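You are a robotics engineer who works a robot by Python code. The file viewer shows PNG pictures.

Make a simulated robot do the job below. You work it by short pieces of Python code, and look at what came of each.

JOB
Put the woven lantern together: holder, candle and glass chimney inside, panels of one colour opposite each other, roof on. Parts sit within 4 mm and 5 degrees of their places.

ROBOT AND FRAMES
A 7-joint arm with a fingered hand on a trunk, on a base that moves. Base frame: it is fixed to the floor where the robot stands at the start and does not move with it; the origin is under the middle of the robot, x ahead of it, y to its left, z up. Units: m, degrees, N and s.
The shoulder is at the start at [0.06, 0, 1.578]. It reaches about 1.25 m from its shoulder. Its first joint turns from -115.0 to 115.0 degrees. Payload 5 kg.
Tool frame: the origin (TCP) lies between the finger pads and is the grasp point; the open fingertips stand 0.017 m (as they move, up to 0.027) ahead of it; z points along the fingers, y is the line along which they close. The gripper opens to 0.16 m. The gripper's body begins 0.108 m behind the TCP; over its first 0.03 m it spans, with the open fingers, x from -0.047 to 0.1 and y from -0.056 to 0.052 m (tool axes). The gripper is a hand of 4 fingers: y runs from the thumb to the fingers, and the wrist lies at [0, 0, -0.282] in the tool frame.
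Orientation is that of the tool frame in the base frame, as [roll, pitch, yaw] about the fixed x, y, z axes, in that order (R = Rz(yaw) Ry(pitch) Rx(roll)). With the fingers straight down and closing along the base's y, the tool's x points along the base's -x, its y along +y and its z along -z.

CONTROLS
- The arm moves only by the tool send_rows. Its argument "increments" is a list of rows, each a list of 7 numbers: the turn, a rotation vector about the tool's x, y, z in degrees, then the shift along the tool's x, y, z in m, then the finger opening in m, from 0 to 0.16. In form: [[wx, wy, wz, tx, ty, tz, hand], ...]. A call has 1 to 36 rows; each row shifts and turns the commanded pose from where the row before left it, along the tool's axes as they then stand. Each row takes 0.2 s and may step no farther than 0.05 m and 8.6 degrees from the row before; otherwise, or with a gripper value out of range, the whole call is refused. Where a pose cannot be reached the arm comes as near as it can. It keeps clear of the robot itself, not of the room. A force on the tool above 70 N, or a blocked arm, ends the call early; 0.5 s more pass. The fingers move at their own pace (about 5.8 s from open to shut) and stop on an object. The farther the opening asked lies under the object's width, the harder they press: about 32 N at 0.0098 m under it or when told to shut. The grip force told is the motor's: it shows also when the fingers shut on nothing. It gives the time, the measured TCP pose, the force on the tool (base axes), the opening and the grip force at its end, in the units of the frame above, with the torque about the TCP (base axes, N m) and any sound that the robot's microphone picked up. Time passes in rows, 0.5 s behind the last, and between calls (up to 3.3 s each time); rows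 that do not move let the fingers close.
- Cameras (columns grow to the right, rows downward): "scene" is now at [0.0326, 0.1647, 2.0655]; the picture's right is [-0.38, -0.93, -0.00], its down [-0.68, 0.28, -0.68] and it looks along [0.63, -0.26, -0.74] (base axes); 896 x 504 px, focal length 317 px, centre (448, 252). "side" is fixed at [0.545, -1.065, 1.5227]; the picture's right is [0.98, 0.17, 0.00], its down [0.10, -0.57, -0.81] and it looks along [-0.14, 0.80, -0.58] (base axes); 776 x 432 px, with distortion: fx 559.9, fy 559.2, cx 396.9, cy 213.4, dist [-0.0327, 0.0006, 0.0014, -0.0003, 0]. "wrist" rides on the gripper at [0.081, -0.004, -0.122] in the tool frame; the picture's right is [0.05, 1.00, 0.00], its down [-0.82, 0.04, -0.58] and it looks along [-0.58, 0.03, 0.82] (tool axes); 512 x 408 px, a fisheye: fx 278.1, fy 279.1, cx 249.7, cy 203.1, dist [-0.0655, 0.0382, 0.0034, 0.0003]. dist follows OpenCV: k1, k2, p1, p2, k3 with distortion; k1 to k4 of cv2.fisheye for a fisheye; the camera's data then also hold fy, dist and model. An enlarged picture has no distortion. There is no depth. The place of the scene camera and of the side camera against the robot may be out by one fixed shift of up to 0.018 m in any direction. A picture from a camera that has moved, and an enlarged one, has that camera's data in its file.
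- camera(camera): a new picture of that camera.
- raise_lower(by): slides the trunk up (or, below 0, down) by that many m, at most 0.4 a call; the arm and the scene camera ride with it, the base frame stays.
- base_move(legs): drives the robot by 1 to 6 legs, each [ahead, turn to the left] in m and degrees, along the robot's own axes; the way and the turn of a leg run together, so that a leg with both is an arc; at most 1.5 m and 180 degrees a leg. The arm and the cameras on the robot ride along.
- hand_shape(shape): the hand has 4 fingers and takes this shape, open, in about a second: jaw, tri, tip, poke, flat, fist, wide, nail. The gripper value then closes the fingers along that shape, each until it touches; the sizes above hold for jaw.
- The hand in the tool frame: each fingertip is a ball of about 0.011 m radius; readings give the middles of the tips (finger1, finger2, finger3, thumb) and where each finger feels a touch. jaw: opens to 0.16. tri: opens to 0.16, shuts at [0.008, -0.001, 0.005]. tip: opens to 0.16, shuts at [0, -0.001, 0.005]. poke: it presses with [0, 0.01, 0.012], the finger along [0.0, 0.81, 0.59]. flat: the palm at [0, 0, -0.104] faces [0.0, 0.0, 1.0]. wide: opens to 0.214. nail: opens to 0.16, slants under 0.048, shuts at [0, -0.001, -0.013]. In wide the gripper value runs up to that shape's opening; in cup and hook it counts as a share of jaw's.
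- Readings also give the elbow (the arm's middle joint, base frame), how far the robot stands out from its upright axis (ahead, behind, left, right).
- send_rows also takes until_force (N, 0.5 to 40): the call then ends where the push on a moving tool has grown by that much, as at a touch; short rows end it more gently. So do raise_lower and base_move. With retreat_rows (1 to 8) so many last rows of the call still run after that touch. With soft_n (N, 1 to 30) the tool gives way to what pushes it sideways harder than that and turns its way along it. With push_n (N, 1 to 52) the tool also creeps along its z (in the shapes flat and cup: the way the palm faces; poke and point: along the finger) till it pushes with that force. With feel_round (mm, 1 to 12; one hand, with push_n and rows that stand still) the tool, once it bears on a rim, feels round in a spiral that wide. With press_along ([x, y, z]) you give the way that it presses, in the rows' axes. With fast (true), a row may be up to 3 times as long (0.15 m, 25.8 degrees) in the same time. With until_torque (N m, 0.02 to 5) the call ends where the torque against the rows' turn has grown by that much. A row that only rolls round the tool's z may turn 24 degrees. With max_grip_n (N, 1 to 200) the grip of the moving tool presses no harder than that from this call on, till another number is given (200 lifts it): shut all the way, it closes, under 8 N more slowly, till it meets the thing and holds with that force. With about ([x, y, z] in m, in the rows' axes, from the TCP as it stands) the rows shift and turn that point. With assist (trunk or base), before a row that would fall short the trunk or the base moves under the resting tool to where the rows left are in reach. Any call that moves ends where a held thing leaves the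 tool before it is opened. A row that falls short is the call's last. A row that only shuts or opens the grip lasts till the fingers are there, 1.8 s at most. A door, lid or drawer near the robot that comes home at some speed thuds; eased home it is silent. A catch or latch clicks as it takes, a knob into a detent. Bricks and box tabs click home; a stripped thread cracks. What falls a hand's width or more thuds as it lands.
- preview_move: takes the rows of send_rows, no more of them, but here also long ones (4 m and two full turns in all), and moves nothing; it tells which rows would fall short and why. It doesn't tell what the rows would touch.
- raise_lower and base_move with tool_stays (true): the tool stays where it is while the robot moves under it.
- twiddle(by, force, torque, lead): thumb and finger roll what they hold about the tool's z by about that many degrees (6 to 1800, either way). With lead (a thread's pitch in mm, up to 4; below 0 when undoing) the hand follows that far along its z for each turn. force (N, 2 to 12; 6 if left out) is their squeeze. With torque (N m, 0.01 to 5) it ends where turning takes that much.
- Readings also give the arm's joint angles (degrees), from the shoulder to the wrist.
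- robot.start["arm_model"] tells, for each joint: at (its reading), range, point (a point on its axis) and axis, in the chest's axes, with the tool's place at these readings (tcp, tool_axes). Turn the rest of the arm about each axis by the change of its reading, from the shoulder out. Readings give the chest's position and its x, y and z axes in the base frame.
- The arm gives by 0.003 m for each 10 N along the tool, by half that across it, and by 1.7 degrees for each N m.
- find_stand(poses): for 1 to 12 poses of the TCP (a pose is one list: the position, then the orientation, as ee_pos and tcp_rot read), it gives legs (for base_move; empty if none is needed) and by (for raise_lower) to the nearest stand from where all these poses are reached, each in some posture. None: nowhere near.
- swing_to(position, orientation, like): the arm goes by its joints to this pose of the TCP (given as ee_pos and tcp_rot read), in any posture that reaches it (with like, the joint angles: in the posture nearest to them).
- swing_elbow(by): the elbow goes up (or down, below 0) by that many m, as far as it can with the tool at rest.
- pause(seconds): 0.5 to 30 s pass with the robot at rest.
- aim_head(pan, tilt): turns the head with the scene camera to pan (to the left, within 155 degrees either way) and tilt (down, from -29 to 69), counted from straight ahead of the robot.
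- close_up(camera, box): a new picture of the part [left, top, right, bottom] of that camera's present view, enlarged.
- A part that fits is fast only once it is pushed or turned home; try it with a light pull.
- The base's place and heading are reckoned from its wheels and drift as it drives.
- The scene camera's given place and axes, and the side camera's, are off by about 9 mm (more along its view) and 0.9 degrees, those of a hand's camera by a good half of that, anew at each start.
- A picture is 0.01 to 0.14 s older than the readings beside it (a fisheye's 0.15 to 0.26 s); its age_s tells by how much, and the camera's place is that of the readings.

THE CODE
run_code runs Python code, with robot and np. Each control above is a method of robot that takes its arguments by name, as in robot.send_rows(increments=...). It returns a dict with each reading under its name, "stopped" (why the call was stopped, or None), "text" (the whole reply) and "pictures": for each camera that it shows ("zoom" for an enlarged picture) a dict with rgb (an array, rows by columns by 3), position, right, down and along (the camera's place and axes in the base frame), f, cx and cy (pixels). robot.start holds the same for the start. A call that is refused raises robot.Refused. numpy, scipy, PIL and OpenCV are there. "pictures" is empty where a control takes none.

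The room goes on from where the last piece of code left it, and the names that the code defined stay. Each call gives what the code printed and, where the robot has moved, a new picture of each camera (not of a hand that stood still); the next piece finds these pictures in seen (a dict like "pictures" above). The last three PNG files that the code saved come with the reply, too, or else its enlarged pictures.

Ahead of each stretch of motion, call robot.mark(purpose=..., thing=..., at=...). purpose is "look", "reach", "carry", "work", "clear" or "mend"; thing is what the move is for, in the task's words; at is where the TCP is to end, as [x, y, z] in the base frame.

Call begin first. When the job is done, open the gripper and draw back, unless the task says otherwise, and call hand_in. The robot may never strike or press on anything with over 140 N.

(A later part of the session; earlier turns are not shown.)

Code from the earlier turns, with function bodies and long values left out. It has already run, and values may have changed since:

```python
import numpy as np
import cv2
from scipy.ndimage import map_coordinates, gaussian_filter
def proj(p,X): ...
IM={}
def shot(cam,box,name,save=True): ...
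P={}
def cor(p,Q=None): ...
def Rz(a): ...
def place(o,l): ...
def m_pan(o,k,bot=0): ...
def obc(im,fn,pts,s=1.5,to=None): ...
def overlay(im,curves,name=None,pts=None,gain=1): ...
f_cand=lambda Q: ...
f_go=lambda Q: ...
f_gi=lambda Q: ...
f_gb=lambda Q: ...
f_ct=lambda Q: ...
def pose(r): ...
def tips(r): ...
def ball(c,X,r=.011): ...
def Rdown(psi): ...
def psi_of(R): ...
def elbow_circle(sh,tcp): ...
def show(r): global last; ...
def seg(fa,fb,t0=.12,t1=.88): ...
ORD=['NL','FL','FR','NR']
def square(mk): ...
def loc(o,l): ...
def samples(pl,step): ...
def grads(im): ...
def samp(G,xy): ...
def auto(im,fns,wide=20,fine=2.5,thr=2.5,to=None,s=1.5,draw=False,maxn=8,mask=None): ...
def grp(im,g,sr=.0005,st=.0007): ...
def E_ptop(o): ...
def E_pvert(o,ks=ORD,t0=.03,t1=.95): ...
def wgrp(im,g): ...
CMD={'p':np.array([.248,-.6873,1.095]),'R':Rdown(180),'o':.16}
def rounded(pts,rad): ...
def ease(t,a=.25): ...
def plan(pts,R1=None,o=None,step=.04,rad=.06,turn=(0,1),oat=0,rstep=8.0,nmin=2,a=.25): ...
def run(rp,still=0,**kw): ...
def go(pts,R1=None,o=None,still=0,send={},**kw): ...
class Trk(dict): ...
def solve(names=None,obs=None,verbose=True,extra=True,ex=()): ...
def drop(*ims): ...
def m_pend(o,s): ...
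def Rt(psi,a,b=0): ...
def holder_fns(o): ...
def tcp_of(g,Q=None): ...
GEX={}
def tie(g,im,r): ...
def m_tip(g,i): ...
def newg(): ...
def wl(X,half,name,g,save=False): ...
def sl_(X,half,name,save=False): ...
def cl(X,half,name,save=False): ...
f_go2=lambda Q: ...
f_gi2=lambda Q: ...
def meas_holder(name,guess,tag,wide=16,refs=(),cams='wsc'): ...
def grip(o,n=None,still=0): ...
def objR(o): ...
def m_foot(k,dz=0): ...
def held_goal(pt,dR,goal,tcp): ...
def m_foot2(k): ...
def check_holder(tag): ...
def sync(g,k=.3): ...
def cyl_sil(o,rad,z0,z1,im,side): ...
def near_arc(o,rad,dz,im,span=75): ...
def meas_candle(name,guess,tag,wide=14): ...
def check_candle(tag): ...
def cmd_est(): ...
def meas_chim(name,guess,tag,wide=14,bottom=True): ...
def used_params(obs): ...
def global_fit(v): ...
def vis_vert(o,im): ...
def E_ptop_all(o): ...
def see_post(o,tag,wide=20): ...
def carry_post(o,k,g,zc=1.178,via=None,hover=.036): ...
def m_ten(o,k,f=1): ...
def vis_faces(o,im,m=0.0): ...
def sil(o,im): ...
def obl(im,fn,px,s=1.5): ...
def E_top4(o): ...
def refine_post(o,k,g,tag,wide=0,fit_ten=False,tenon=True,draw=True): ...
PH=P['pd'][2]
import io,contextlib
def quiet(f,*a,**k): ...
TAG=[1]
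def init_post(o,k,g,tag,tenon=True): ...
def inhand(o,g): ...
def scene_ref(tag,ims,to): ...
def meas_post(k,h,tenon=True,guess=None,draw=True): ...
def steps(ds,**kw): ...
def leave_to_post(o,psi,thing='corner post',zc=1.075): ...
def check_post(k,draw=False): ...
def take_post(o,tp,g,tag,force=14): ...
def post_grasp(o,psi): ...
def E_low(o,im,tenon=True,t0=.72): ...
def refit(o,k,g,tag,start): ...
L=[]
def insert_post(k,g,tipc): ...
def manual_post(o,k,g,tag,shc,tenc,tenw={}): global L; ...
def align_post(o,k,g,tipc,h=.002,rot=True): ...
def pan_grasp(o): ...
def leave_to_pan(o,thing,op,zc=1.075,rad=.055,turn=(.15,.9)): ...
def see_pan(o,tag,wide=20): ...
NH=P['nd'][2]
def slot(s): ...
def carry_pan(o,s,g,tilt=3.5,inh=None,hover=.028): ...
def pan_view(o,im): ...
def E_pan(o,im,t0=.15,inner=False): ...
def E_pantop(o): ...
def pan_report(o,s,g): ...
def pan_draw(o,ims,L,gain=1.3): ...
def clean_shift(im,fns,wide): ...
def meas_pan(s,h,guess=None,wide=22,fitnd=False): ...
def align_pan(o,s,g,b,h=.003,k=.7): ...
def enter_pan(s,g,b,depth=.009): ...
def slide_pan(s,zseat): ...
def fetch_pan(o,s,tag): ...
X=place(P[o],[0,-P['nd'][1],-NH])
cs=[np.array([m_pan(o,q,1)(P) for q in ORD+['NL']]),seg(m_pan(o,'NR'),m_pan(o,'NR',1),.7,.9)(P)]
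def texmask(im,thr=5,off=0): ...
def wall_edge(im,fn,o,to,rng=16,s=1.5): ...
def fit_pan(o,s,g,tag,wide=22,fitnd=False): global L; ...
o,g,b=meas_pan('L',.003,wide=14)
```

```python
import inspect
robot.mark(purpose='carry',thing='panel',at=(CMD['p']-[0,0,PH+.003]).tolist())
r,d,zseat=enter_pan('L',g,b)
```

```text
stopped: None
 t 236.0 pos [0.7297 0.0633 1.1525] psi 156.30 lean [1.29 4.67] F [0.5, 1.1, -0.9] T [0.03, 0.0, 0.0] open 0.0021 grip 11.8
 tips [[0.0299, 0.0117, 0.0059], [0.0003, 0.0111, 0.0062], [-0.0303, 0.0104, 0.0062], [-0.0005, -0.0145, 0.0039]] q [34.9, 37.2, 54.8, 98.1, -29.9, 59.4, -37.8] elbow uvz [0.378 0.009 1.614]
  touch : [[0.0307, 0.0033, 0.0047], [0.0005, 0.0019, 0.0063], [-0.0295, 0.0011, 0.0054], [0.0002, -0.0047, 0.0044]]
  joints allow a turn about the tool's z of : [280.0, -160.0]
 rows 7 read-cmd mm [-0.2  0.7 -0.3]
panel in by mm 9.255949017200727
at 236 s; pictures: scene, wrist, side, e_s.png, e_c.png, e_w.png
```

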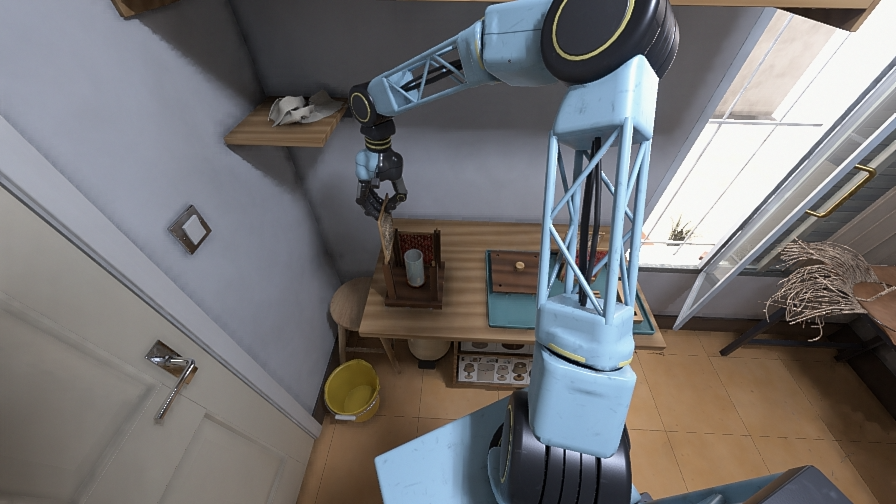

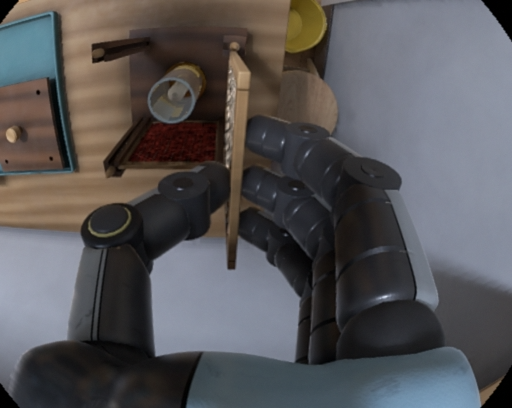

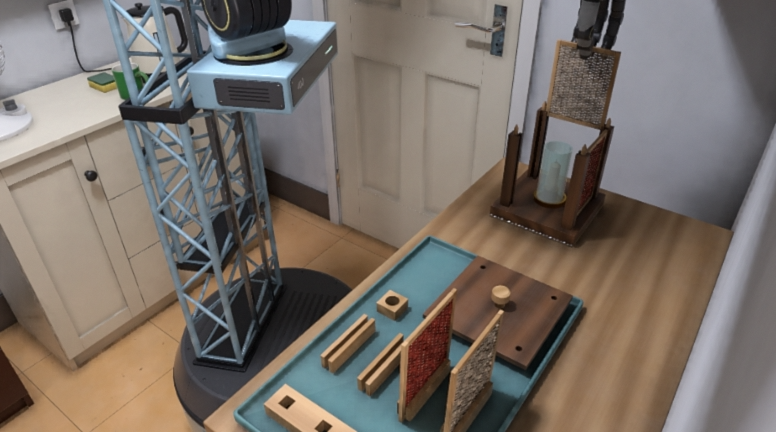

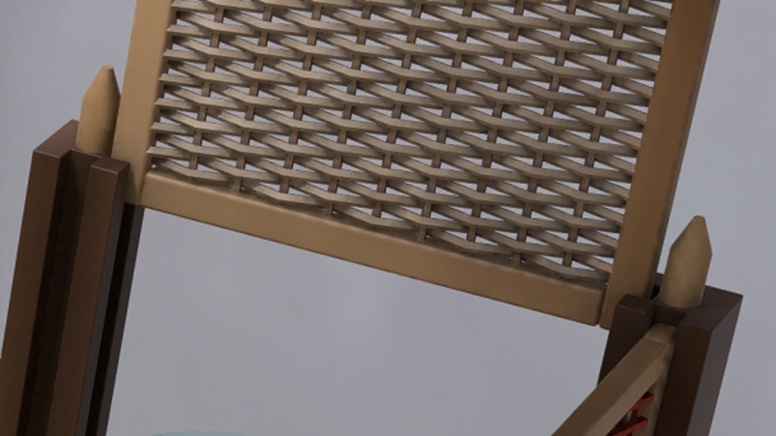

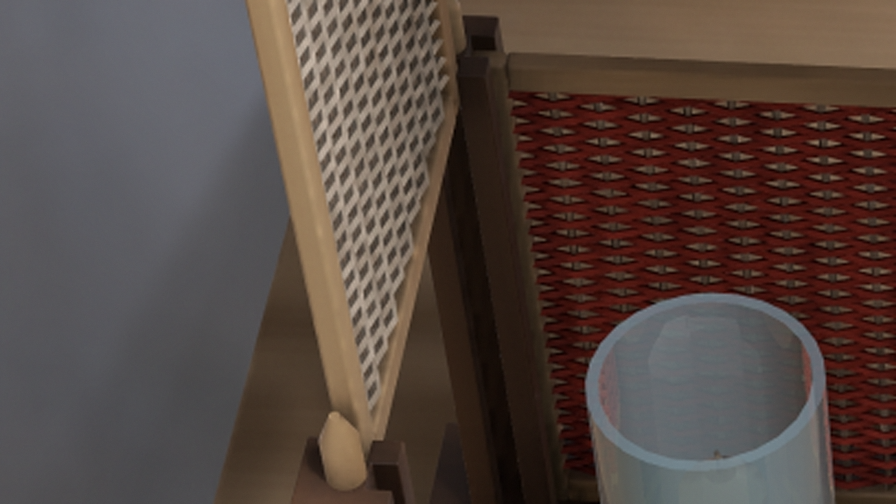

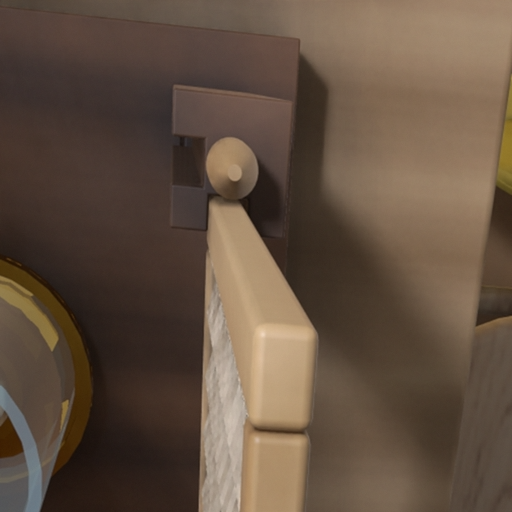

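```python
r=slide_pan('L',zseat)
```

```text
stopped: stopped in row 33: the force on the tool changed by as much as was asked; the commanded pose now lies on the row's line, as far along as the tool got
 t 243.2 pos [0.7322 0.0637 0.9932] psi 156.30 lean [1.29 4.67] F [0.1, 0.1, 0.0] T [0.0, 0.02, -0.06] open 0.0013 grip 12.3
 tips [[0.0302, 0.0109, 0.0057], [0.0, 0.0099, 0.0062], [-0.0305, 0.0087, 0.0063], [-0.0005, -0.0145, 0.0039]] q [28.7, 46.7, 45.2, 102.6, -38.7, 45.7, -32.2] elbow uvz [0.441 0.036 1.55 ]
  touch : [[0.0314, 0.0036, 0.005], [0.0001, 0.0027, 0.0058], [-0.0298, 0.0003, 0.0045], [0.0, -0.004, 0.0054]]
  joints allow a turn about the tool's z of : [280.0, -160.0]
  stopped in row 33 : the force on the tool changed by as much as was asked; the commanded pose now lies on the row's line, as far along as the tool got
 rows 33 read-cmd mm [0. 0. 0.]
above seat mm 1.020059500015713
at 243 s; pictures: scene, wrist, side, e_s.png, e_c.png
```

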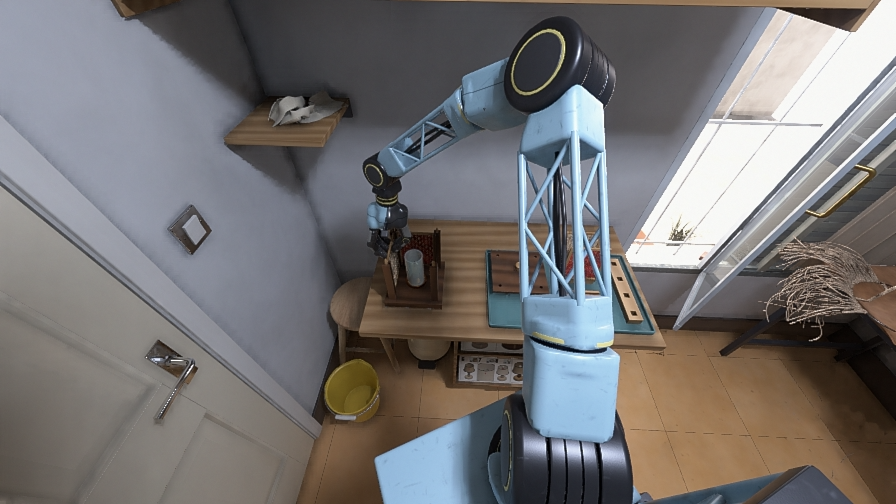

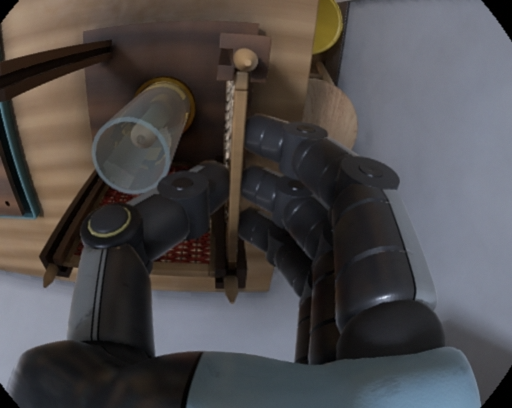

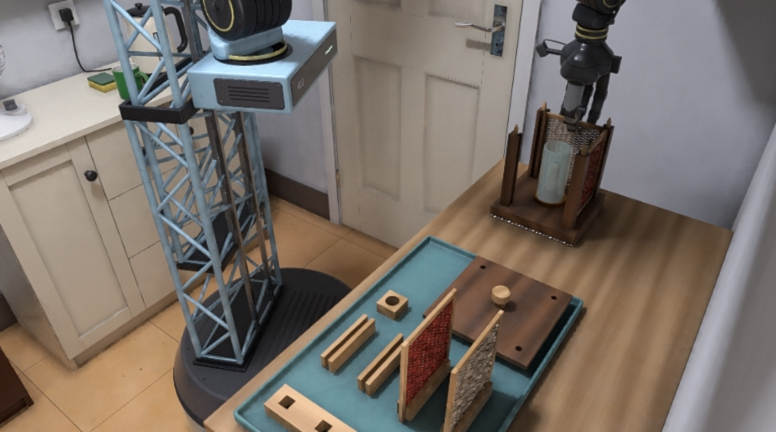

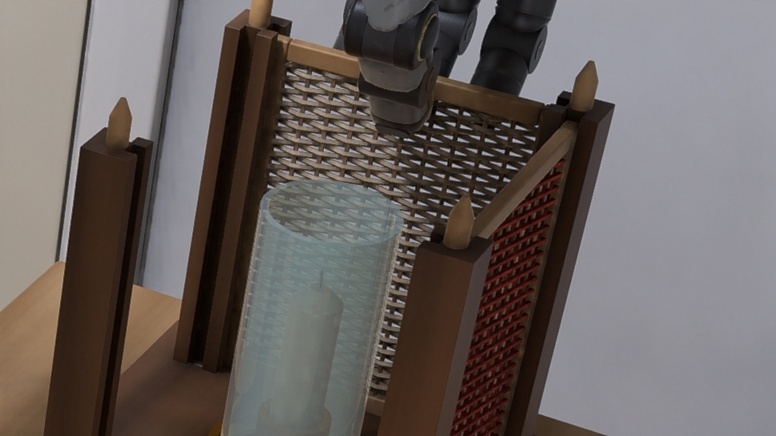

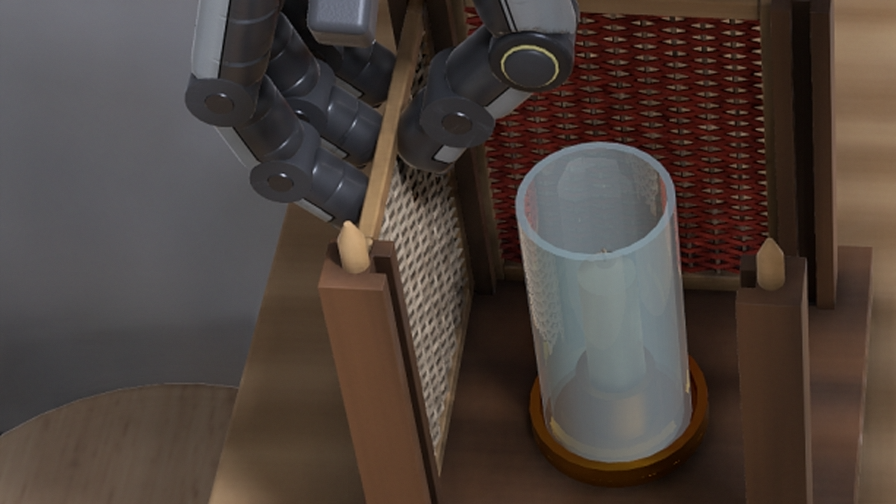

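```python
print(slot('N'),slot('R'))
g=fetch_pan('pan3','N','4'); print(g)
```

```text
(array([0.6371, 0.0293, 0.9987]), np.float64(-0.44926858981396633)) (array([ 0.6696, -0.0639,  0.9987]), np.float64(1.1215886333816192))
stopped: None
 t 244.6 pos [0.7323 0.0636 0.9934] psi 156.30 lean [1.29 4.67] F [0.0, 0.3, -0.4] T [-0.03, -0.02, 0.0] open 0.0198 grip 0.1
 tips [[0.0302, 0.0212, 0.0075], [0.0003, 0.0216, 0.0067], [-0.0299, 0.0209, 0.0069], [-0.0002, -0.0238, 0.0049]] q [28.7, 46.7, 45.2, 102.6, -38.7, 45.7, -32.3] elbow uvz [0.438 0.036 1.549]
  mean force : [-0.02, -0.09, -0.12]
  joints allow a turn about the tool's z of : [280.0, -160.0]
stopped: None
 t 250.1 pos [ 0.497  -0.534   1.0082] psi 63.90 lean [ 3.23 -1.14] F [-0.1, 0.2, 0.3] T [0.03, -0.03, -0.01] open 0.0256 grip 0.0
 tips [[0.0304, 0.0245, 0.0065], [0.0004, 0.0236, 0.0068], [-0.0302, 0.0242, 0.0073], [0.0, -0.0277, 0.0049]] q [68.7, 39.2, 23.7, 100.9, -20.1, 41.1, -9.3] elbow uvz [ 0.322 -0.201  1.59 ]
  mean force : [0.42, -0.25, -0.03]
  joints allow a turn about the tool's z of : [240.0, -190.0]
 rows 27 read-cmd mm [-3.2 -0.3 -2.3]
NL top off (u,v,z) mm [ 0.0314 -0.2233  0.1524] yaw 0.04 lean [0.1  0.09] pts 331
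FL top off (u,v,z) mm [0.3798 0.1407 0.2727] yaw 0.19 lean [ 0.14 -0.11] pts 305
FR top off (u,v,z) mm [ 0.2444 -0.338   0.1703] yaw -0.12 lean [ 0.03 -0.02] pts 344
NR top off (u,v,z) mm [ 0.1491 -0.3303  0.3418] yaw -0.46 lean [ 0.15 -0.05] pts 350
{'n_w4a': 0.49}
g57 [ 0.0023 -0.0026 -0.0015  0.     -0.0004 -0.0006] +- [0.0016 0.0012 0.0016 0.0003 0.0003 0.0006]
tcp-cmd [-2.1715  0.4369 -2.3068] pinch err [ 0.2689 -0.1338 37.7572]
stopped: None
 t 251.6 pos [ 0.5009 -0.534   0.9725] psi 64.00 lean [ 2.92 -1.31] F [-0.7, -0.5, -0.1] T [0.0, -0.01, 0.03] open 0.0256 grip 0.1
 tips [[0.0304, 0.0245, 0.0065], [0.0004, 0.0236, 0.0068], [-0.0302, 0.0242, 0.0073], [0.0, -0.0277, 0.0049]] q [67.3, 42.0, 21.9, 101.0, -21.2, 38.0, -8.4] elbow uvz [ 0.339 -0.202  1.571]
  mean force : [-0.02, -0.07, 0.22]
  joints allow a turn about the tool's z of : [240.0, -190.0]
 rows 7 read-cmd mm [ 0.7 -0.3  2. ]
{'n_w4b': 0.49}
g58 [-0.0002 -0.0006 -0.0005  0.0003 -0.0002 -0.0002] +- [0.0015 0.0015 0.0016 0.0002 0.0002 0.0005]
tcp-cmd [-0.0366  0.3602  1.7213] pinch err [-0.3377  0.0921  1.7294]
stopped: None
 t 253.4 pos [ 0.501  -0.5339  0.9724] psi 63.90 lean [ 3.09 -1.18] F [-0.9, 0.1, 0.2] T [-0.01, 0.0, -0.03] open 0.0019 grip 11.9
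 tips [[0.03, 0.0109, 0.0068], [-0.0002, 0.011, 0.0052], [-0.0302, 0.0121, 0.0052], [-0.0004, -0.0131, 0.0035]] q [67.3, 42.0, 21.9, 101.1, -21.2, 38.0, -8.4] elbow uvz [ 0.339 -0.202  1.571]
  mean force : [-0.18, -0.18, 0.15]
  touch : [[0.0304, 0.0029, 0.0056], [0.0001, 0.0023, 0.0063], [-0.0292, 0.0037, 0.0043], [-0.0007, -0.0033, 0.0051]]
  joints allow a turn about the tool's z of : [240.0, -190.0]
g58
at 253 s; pictures: scene, wrist, side, n_w4a_o.png, n_w4b_o.png
```

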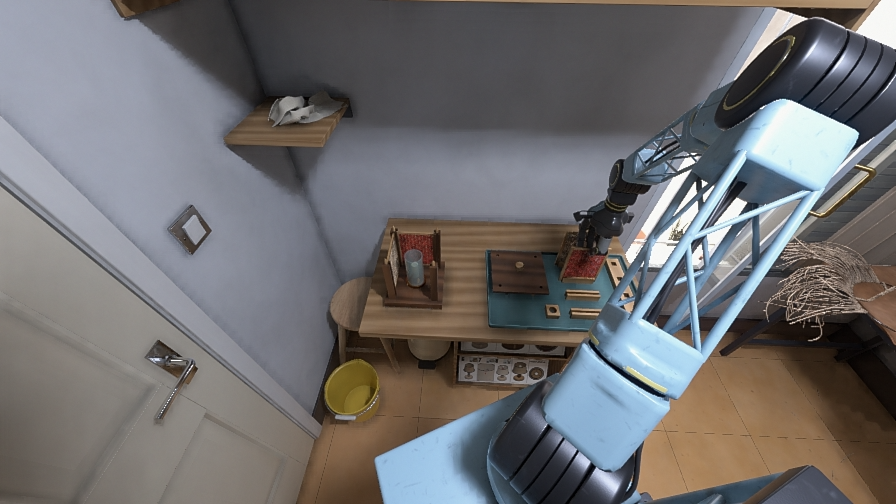

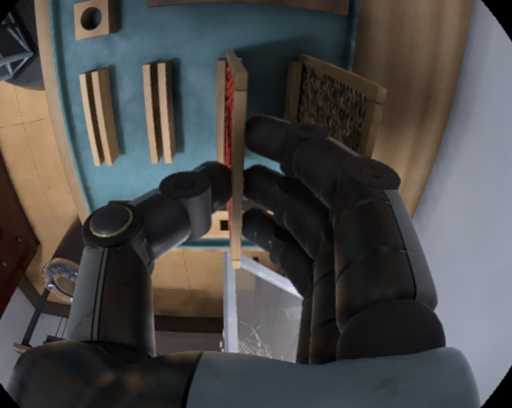

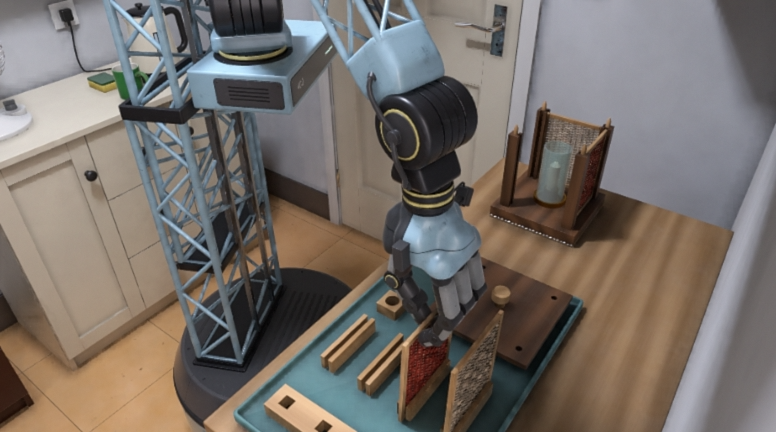

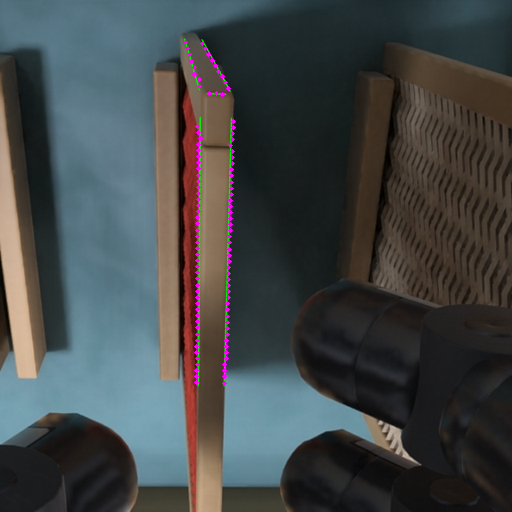

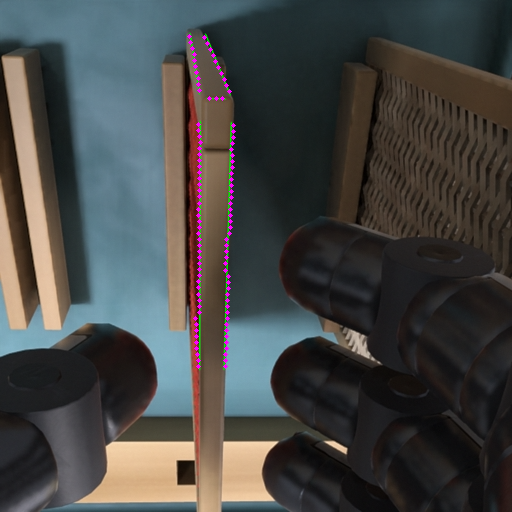

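```python
inh=CMD['R'].T@(place(P['pan3'],[0,0,-NH])-tcp_of(g)[0]); print(inh); inh[1]=-.0142
r=carry_pan('pan3','N',g,tilt=4.7,inh=inh)
o,g,b=meas_pan('N',.028)
```

```text
[-0.0004 -0.0135  0.1651]
26
stopped: None
 t 259.3 pos [0.64   0.0283 1.1933] psi 64.30 lean [ 4.54 -1.85] F [0.2, 0.6, -0.7] T [0.02, 0.01, -0.01] open 0.0008 grip 12.0
 tips [[0.03, 0.0109, 0.0068], [-0.0002, 0.011, 0.0052], [-0.0302, 0.0121, 0.0052], [-0.0004, -0.0131, 0.0035]] q [31.1, 16.9, 41.0, 111.8, -17.1, 52.3, 44.1] elbow uvz [0.234 0.04  1.697]
  mean force : [0.23, 0.14, -0.75]
  touch : [[0.0293, 0.0033, 0.0055], [-0.0003, 0.0035, 0.0065], [-0.0293, 0.0027, 0.005], [-0.0007, -0.003, 0.0048]]
  joints allow a turn about the tool's z of : [140.0, -260.0]
 rows 29 read-cmd mm [ 2.3 -1.1  0.9]
post shifts px {'NL': [array([-1.,  0.]), array([3., 0.])], 'NR': [array([-4., -4.]), array([-2.,  0.])]}
{'n_c42': 0.16, 'n_s42': 0.15, 'n_w42': 0.17, 'nn_c42': 0.28, 'nn_s42': 0.17}
nN42 [ 0.6403  0.0278  1.1965 -0.4384  0.001   0.0091] +- [0.0003 0.0002 0.0001 0.0013 0.0016 0.0019]
PANEL bottom ends (across,along,z): [ 1.53 64.1  31.71] [  2.74 -63.66  31.58] centre [ 2.14  0.22 31.64] yaw 0.54 lean [0.06 0.52]
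tcp-cmd [ 8.32 -1.45  0.94] in hand top [-2.6 -4.8 -3.6] bottom [ -3.3 -20.5 161.9]
at 259 s; pictures: scene, wrist, side, n_s42_o.png, nn_c42_o.png, n_w42_o.png
```

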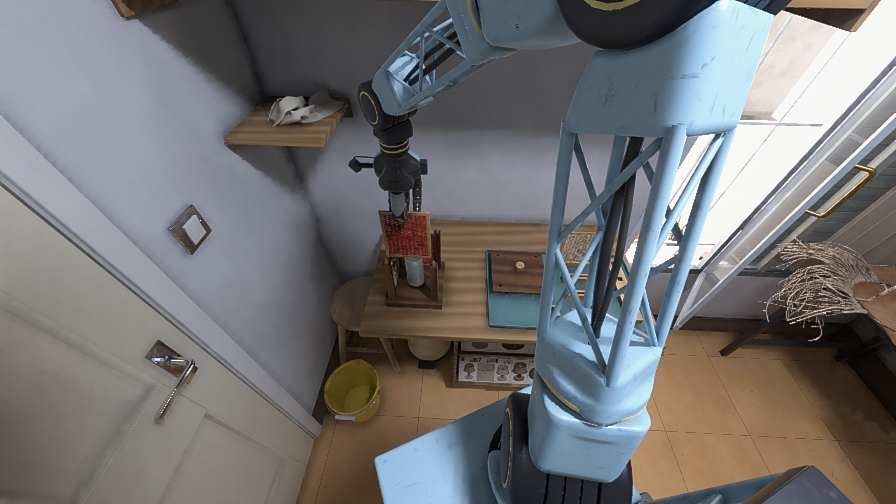

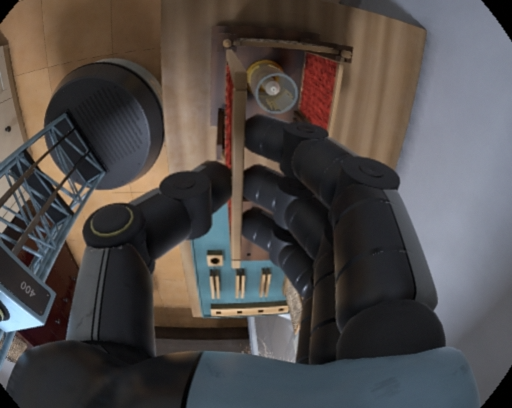

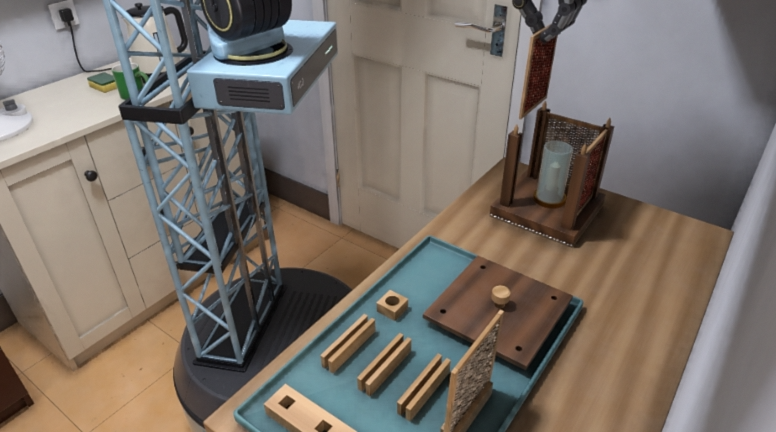

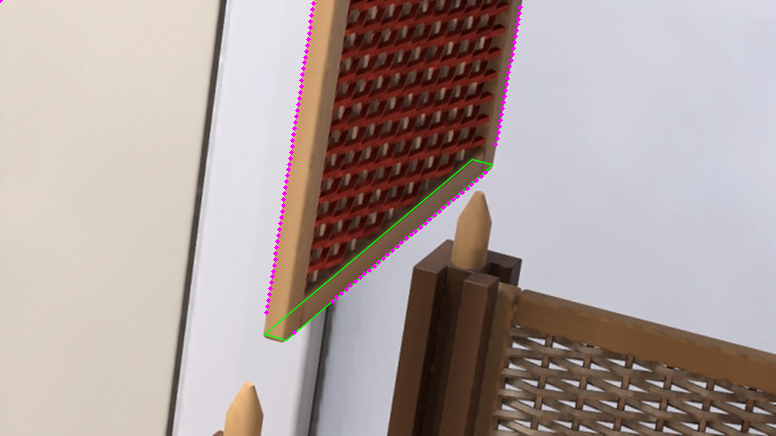

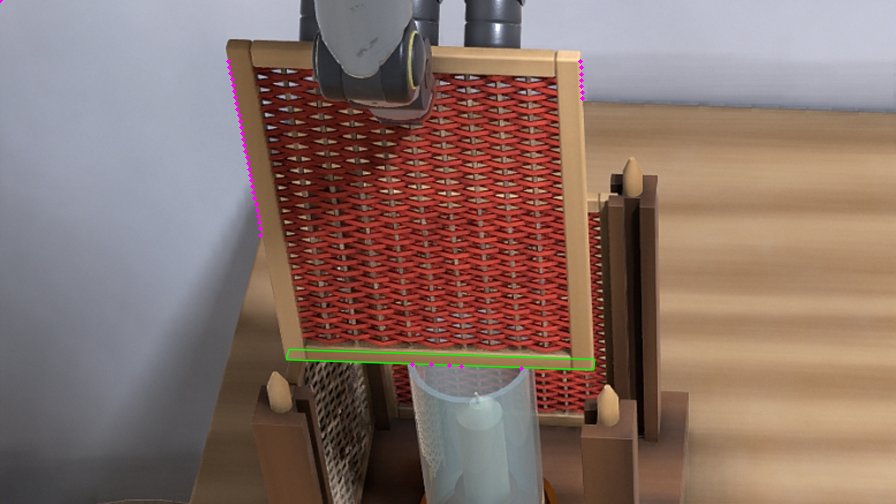

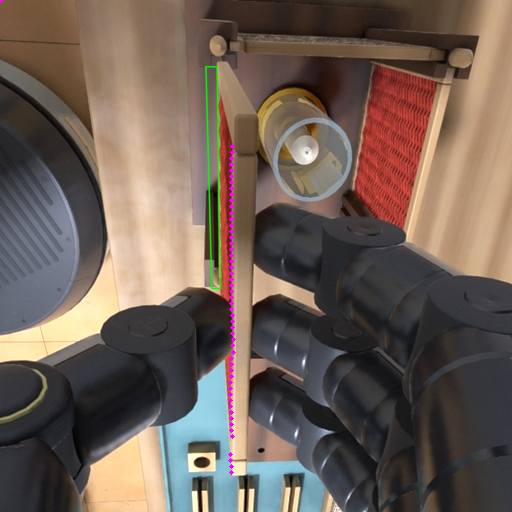

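```python
print(P[g]); P[g][:]=0
b=fit_pan(o,'N',g,str(TAG[0]),wide=10)
```

```text
[-0.0012 -0.0018 -0.0009  0.006  -0.0009  0.0001]
{'n_c42': 0.17, 'n_s42': 0.15, 'n_w42': 0.29, 'nn_c42': 0.25, 'nn_s42': 0.14}
nN42 [ 0.6406  0.0277  1.1965 -0.439   0.0007  0.0111] +- [0.0002 0.0002 0.0001 0.0013 0.0016 0.0017]
PANEL bottom ends (across,along,z): [ 1.53 64.1  31.68] [  2.65 -63.66  31.59] centre [ 2.09  0.22 31.63] yaw 0.5 lean [0.04 0.63]
tcp-cmd [ 2.23 -1.26  1.33] in hand top [-0.1  1.  -2.7] bottom [ -0.8 -14.9 162.8]
at 259 s; pictures: n_s42_o.png, nn_c42_o.png, n_w42_o.png
```

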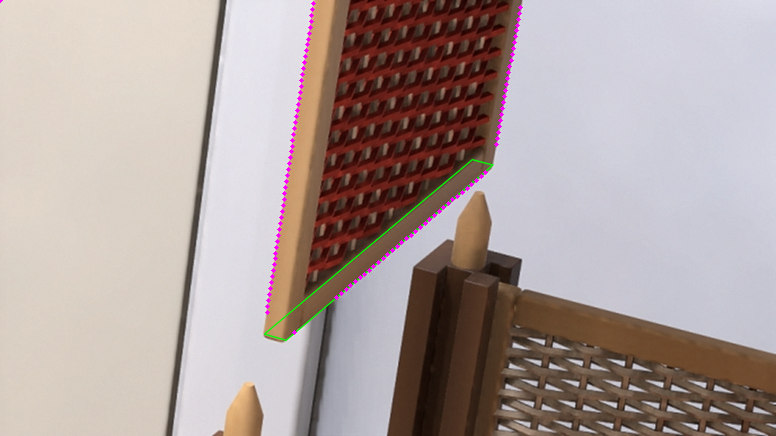

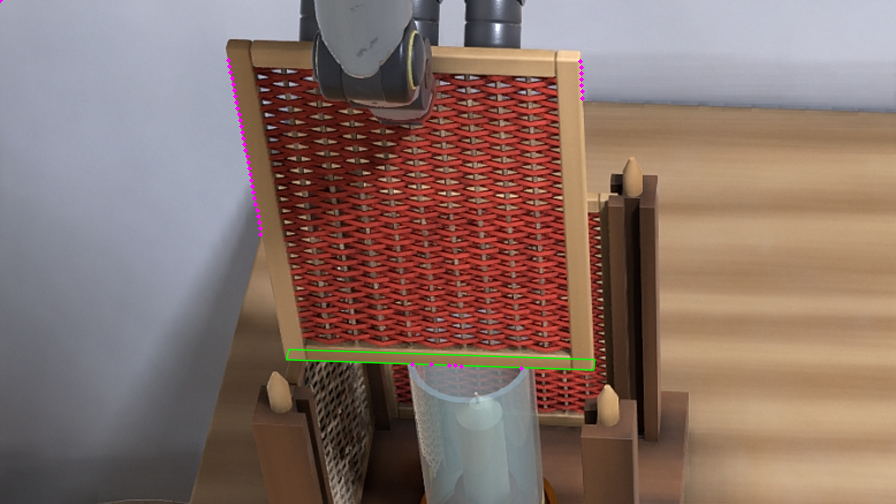

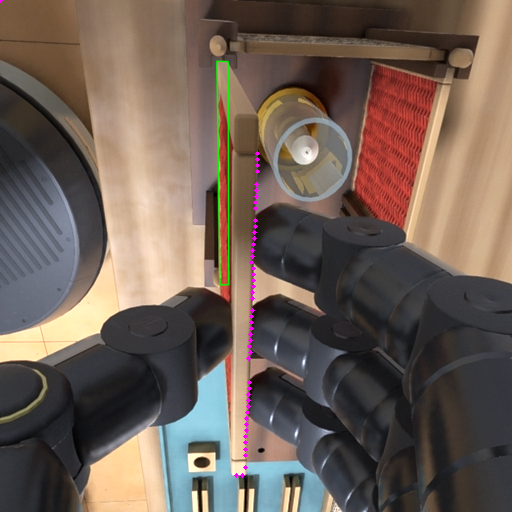

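```python
r=align_pan(o,'N',g,b)
o,g,b=meas_pan('N',.003,wide=10)
shot('wrist',[200,25,280,105],'e_w')
```

```text
stopped: None
 t 261.4 pos [0.636  0.0306 1.1643] psi 63.80 lean [ 4.79 -2.02] F [-0.1, 0.3, -0.2] T [0.04, 0.01, 0.0] open 0.0008 grip 11.6
 tips [[0.03, 0.0109, 0.0068], [-0.0002, 0.011, 0.0052], [-0.0302, 0.0121, 0.0052], [-0.0004, -0.0131, 0.0035]] q [29.6, 18.1, 39.7, 114.3, -19.0, 48.5, 46.7] elbow uvz [0.245 0.041 1.693]
  mean force : [0.13, 0.3, -0.57]
  touch : [[0.0305, 0.0028, 0.0044], [-0.0002, 0.0033, 0.0065], [-0.0301, 0.003, 0.0055], [-0.0004, -0.0026, 0.0049]]
  joints allow a turn about the tool's z of : [140.0, -260.0]
 rows 10 read-cmd mm [-0.4  0.9 -0.8]
post shifts px {'NL': [array([ 1., -1.]), array([ 4., -2.])], 'NR': [array([0., 0.]), array([0., 0.])]}
{'n_c43': 0.16, 'n_s43': 0.16, 'n_w43': 0.23, 'nn_c43': 0.12, 'nn_s43': 0.13}
nN43 [ 0.6366  0.0283  1.1678 -0.4478  0.002   0.0061] +- [0.0002 0.0002 0.0001 0.0013 0.002  0.0017]
PANEL bottom ends (across,along,z): [-0.95 63.2   3.12] [ -0.96 -64.57   2.86] centre [-0.96 -0.68  2.99] yaw -0.0 lean [0.12 0.35]
tcp-cmd [ 0.02  0.44 -0.89] in hand top [-1.5  1.3 -3.5] bottom [ -2.1 -14.9 161.9]
at 261 s; pictures: scene, wrist, side, nn_c43_o.png, n_w43_o.png, e_w.png
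```

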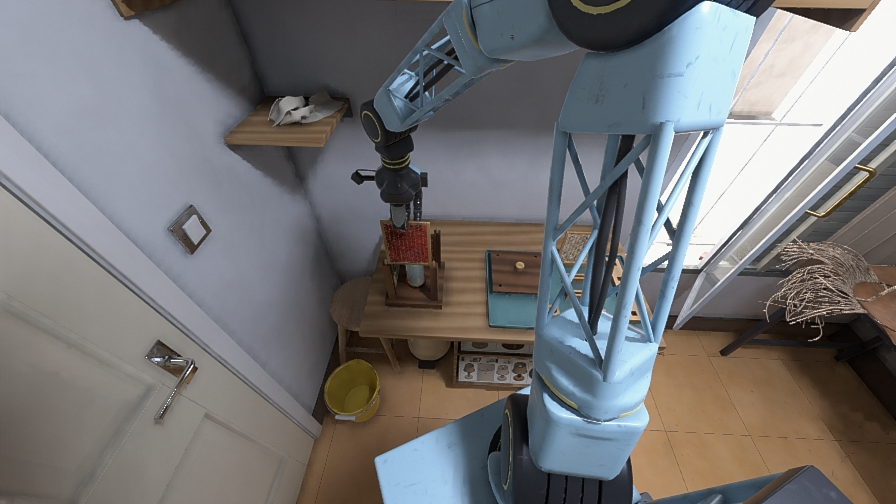

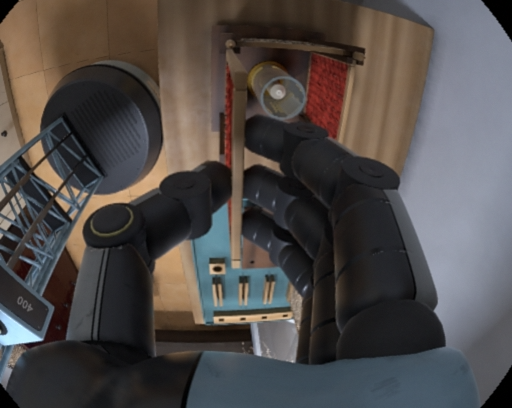

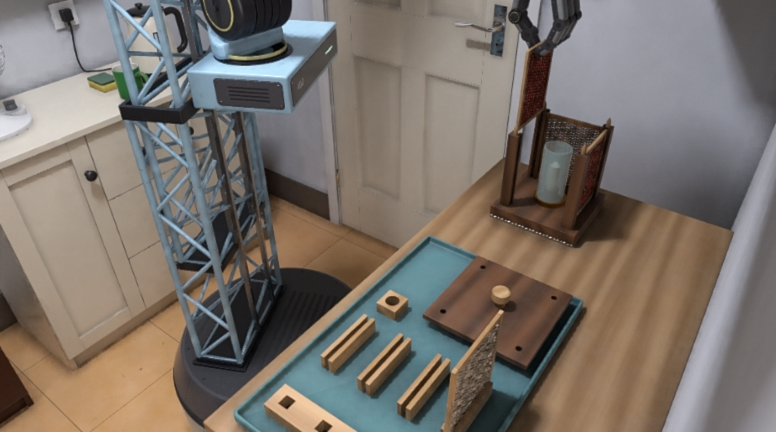

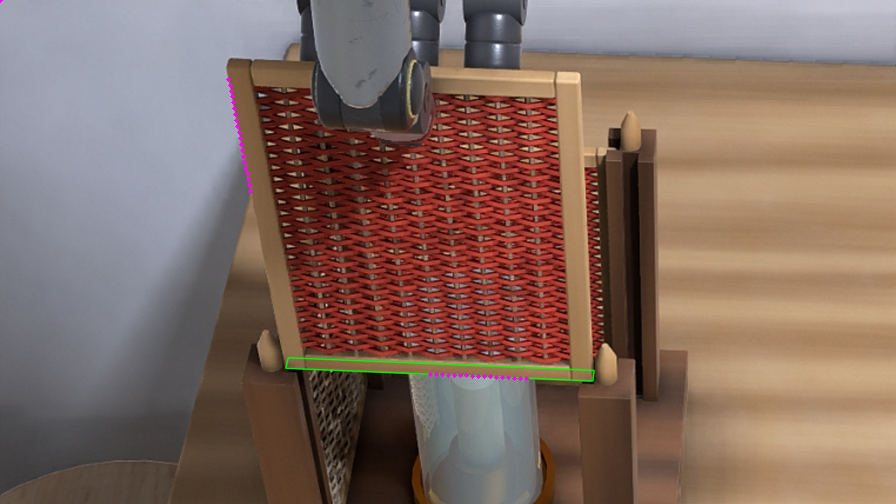

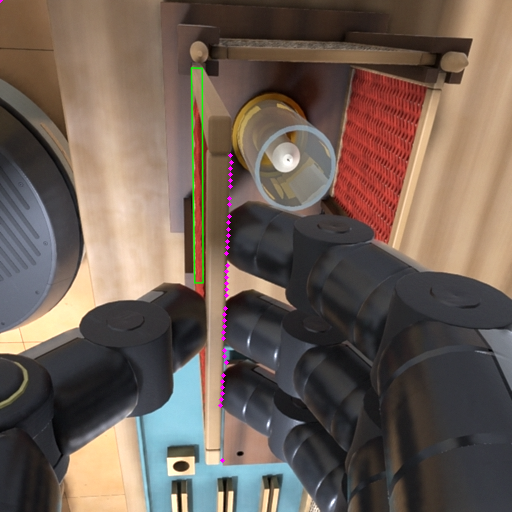

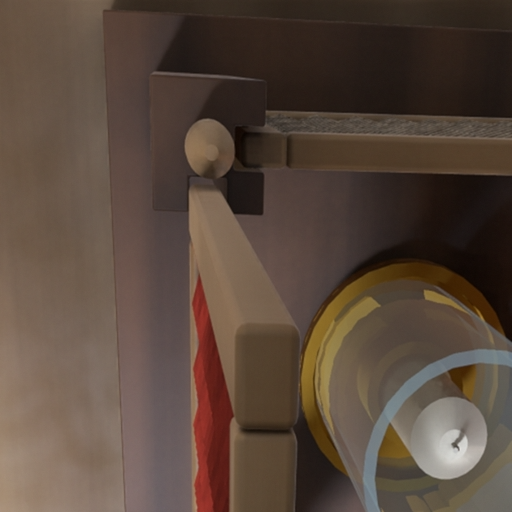

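```python
c,yw=slot('N'); e=b-c; sync(g,1)
r=steps([[-e[0],-e[1],-.001],[0,0,0],[0,0,0]])
o,g,b=meas_pan('N',.002,wide=10)
shot('wrist',[200,25,280,105],'e_w'); sl_(P['PNR'][:3],.025,'e_s',True); cl(P['PNR'][:3],.025,'e_c',True)
```

```text
stopped: None
 t 262.1 pos [0.6372 0.029  1.1647] psi 63.80 lean [ 4.79 -2.02] F [-0.7, -0.1, -0.8] T [-0.02, 0.01, -0.02] open 0.0008 grip 12.0
 tips [[0.03, 0.0109, 0.0068], [-0.0002, 0.011, 0.0052], [-0.0302, 0.0121, 0.0052], [-0.0004, -0.0131, 0.0035]] q [29.5, 18.4, 39.5, 114.1, -19.2, 48.5, 46.8] elbow uvz [0.245 0.042 1.692]
  mean force : [-0.16, -0.25, -0.54]
  touch : [[0.0303, 0.0033, 0.0049], [0.0005, 0.0041, 0.0055], [-0.029, 0.0028, 0.0049], [0.0002, -0.003, 0.0054]]
  joints allow a turn about the tool's z of : [140.0, -260.0]
 rows 3 read-cmd mm [-0.4 -1.3  1.5]
post shifts px {'NL': [array([1., 2.]), array([ 1., -3.])], 'NR': [array([-1.,  0.]), array([0., 0.])]}
{'n_c44': 0.17, 'n_s44': 0.13, 'n_w44': 0.23, 'nn_c44': 0.1, 'nn_s44': 0.14}
nN44 [ 0.6382  0.0279  1.1666 -0.448   0.002   0.0061] +- [0.0002 0.0002 0.0001 0.0013 0.0021 0.0017]
PANEL bottom ends (across,along,z): [ 0.71 63.47  1.84] [  0.68 -64.29   1.58] centre [ 0.7  -0.41  1.71] yaw -0.01 lean [0.12 0.35]
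tcp-cmd [ 0.03 -1.49  1.47] in hand top [-0.6  1.1 -1.8] bottom [ -1.1 -15.1 163.6]
at 262 s; pictures: scene, wrist, side, e_w.png, e_s.png, e_c.png
```

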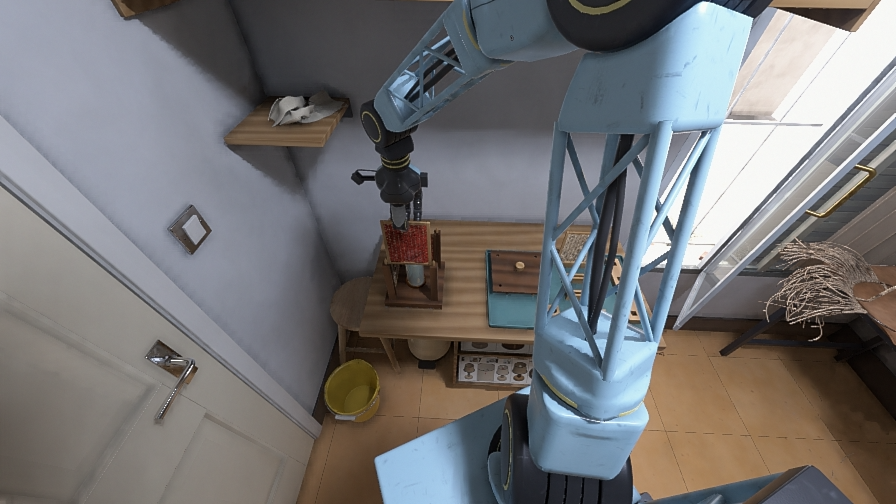

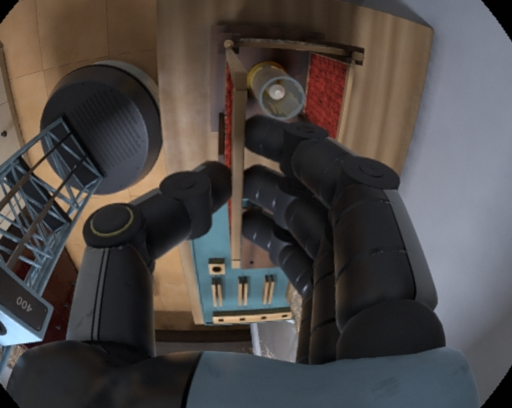

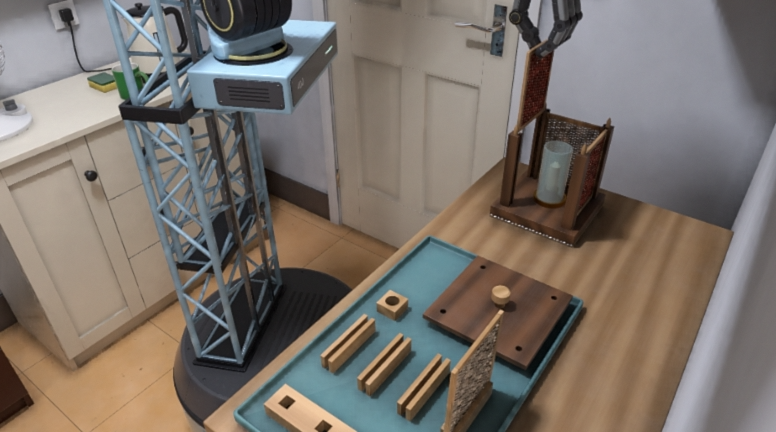

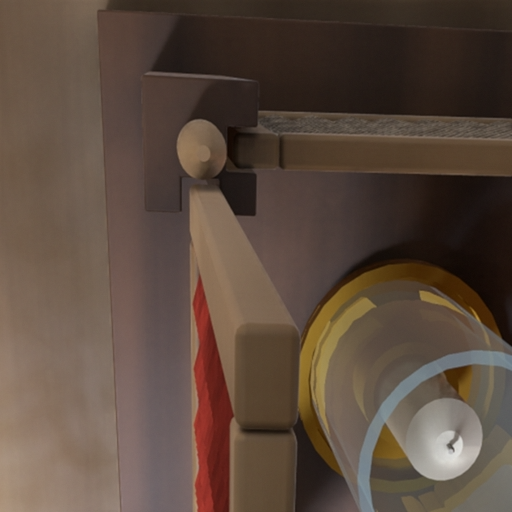

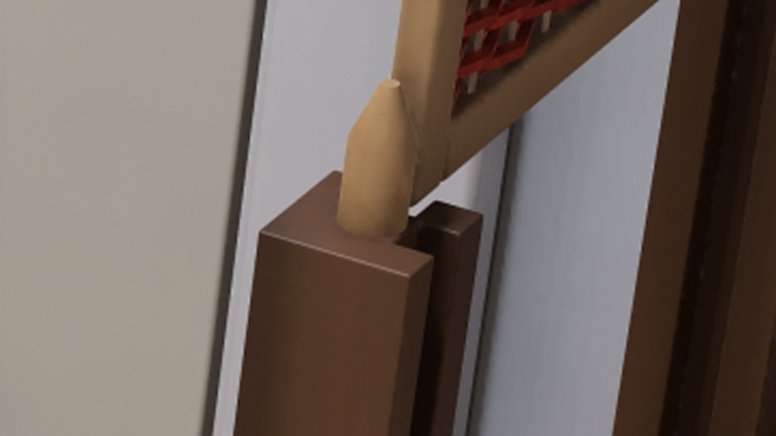

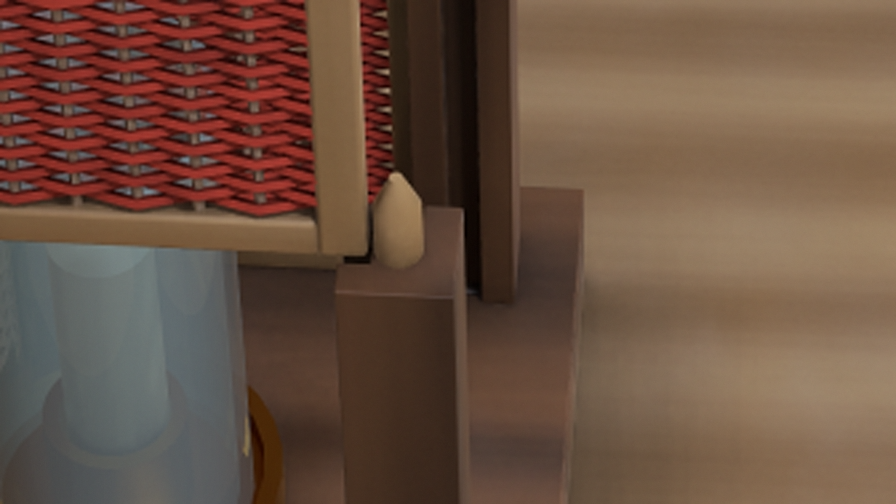

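```python
r,d,zseat=enter_pan('N',g,c+(b-c)*[.55,.55,1])
```

```text
stopped: None
 t 263.8 pos [0.638  0.0301 1.1527] psi 63.80 lean [ 4.7  -1.98] F [0.9, 0.6, -0.7] T [0.01, -0.02, 0.0] open 0.0008 grip 12.1
 tips [[0.03, 0.0109, 0.0068], [-0.0002, 0.011, 0.0052], [-0.0302, 0.0121, 0.0052], [-0.0004, -0.0131, 0.0035]] q [28.8, 19.1, 38.9, 114.7, -20.0, 47.3, 47.5] elbow uvz [0.251 0.041 1.69 ]
  touch : [[0.0302, 0.0023, 0.0049], [0.0, 0.0029, 0.0057], [-0.0302, 0.0031, 0.0049], [-0.0007, -0.003, 0.0043]]
  joints allow a turn about the tool's z of : [140.0, -260.0]
 rows 6 read-cmd mm [ 0.6  0.9 -1.3]
panel in by mm 10.263396997042594
at 264 s; pictures: scene, wrist, side, e_s.png, e_c.png, e_w.png
```

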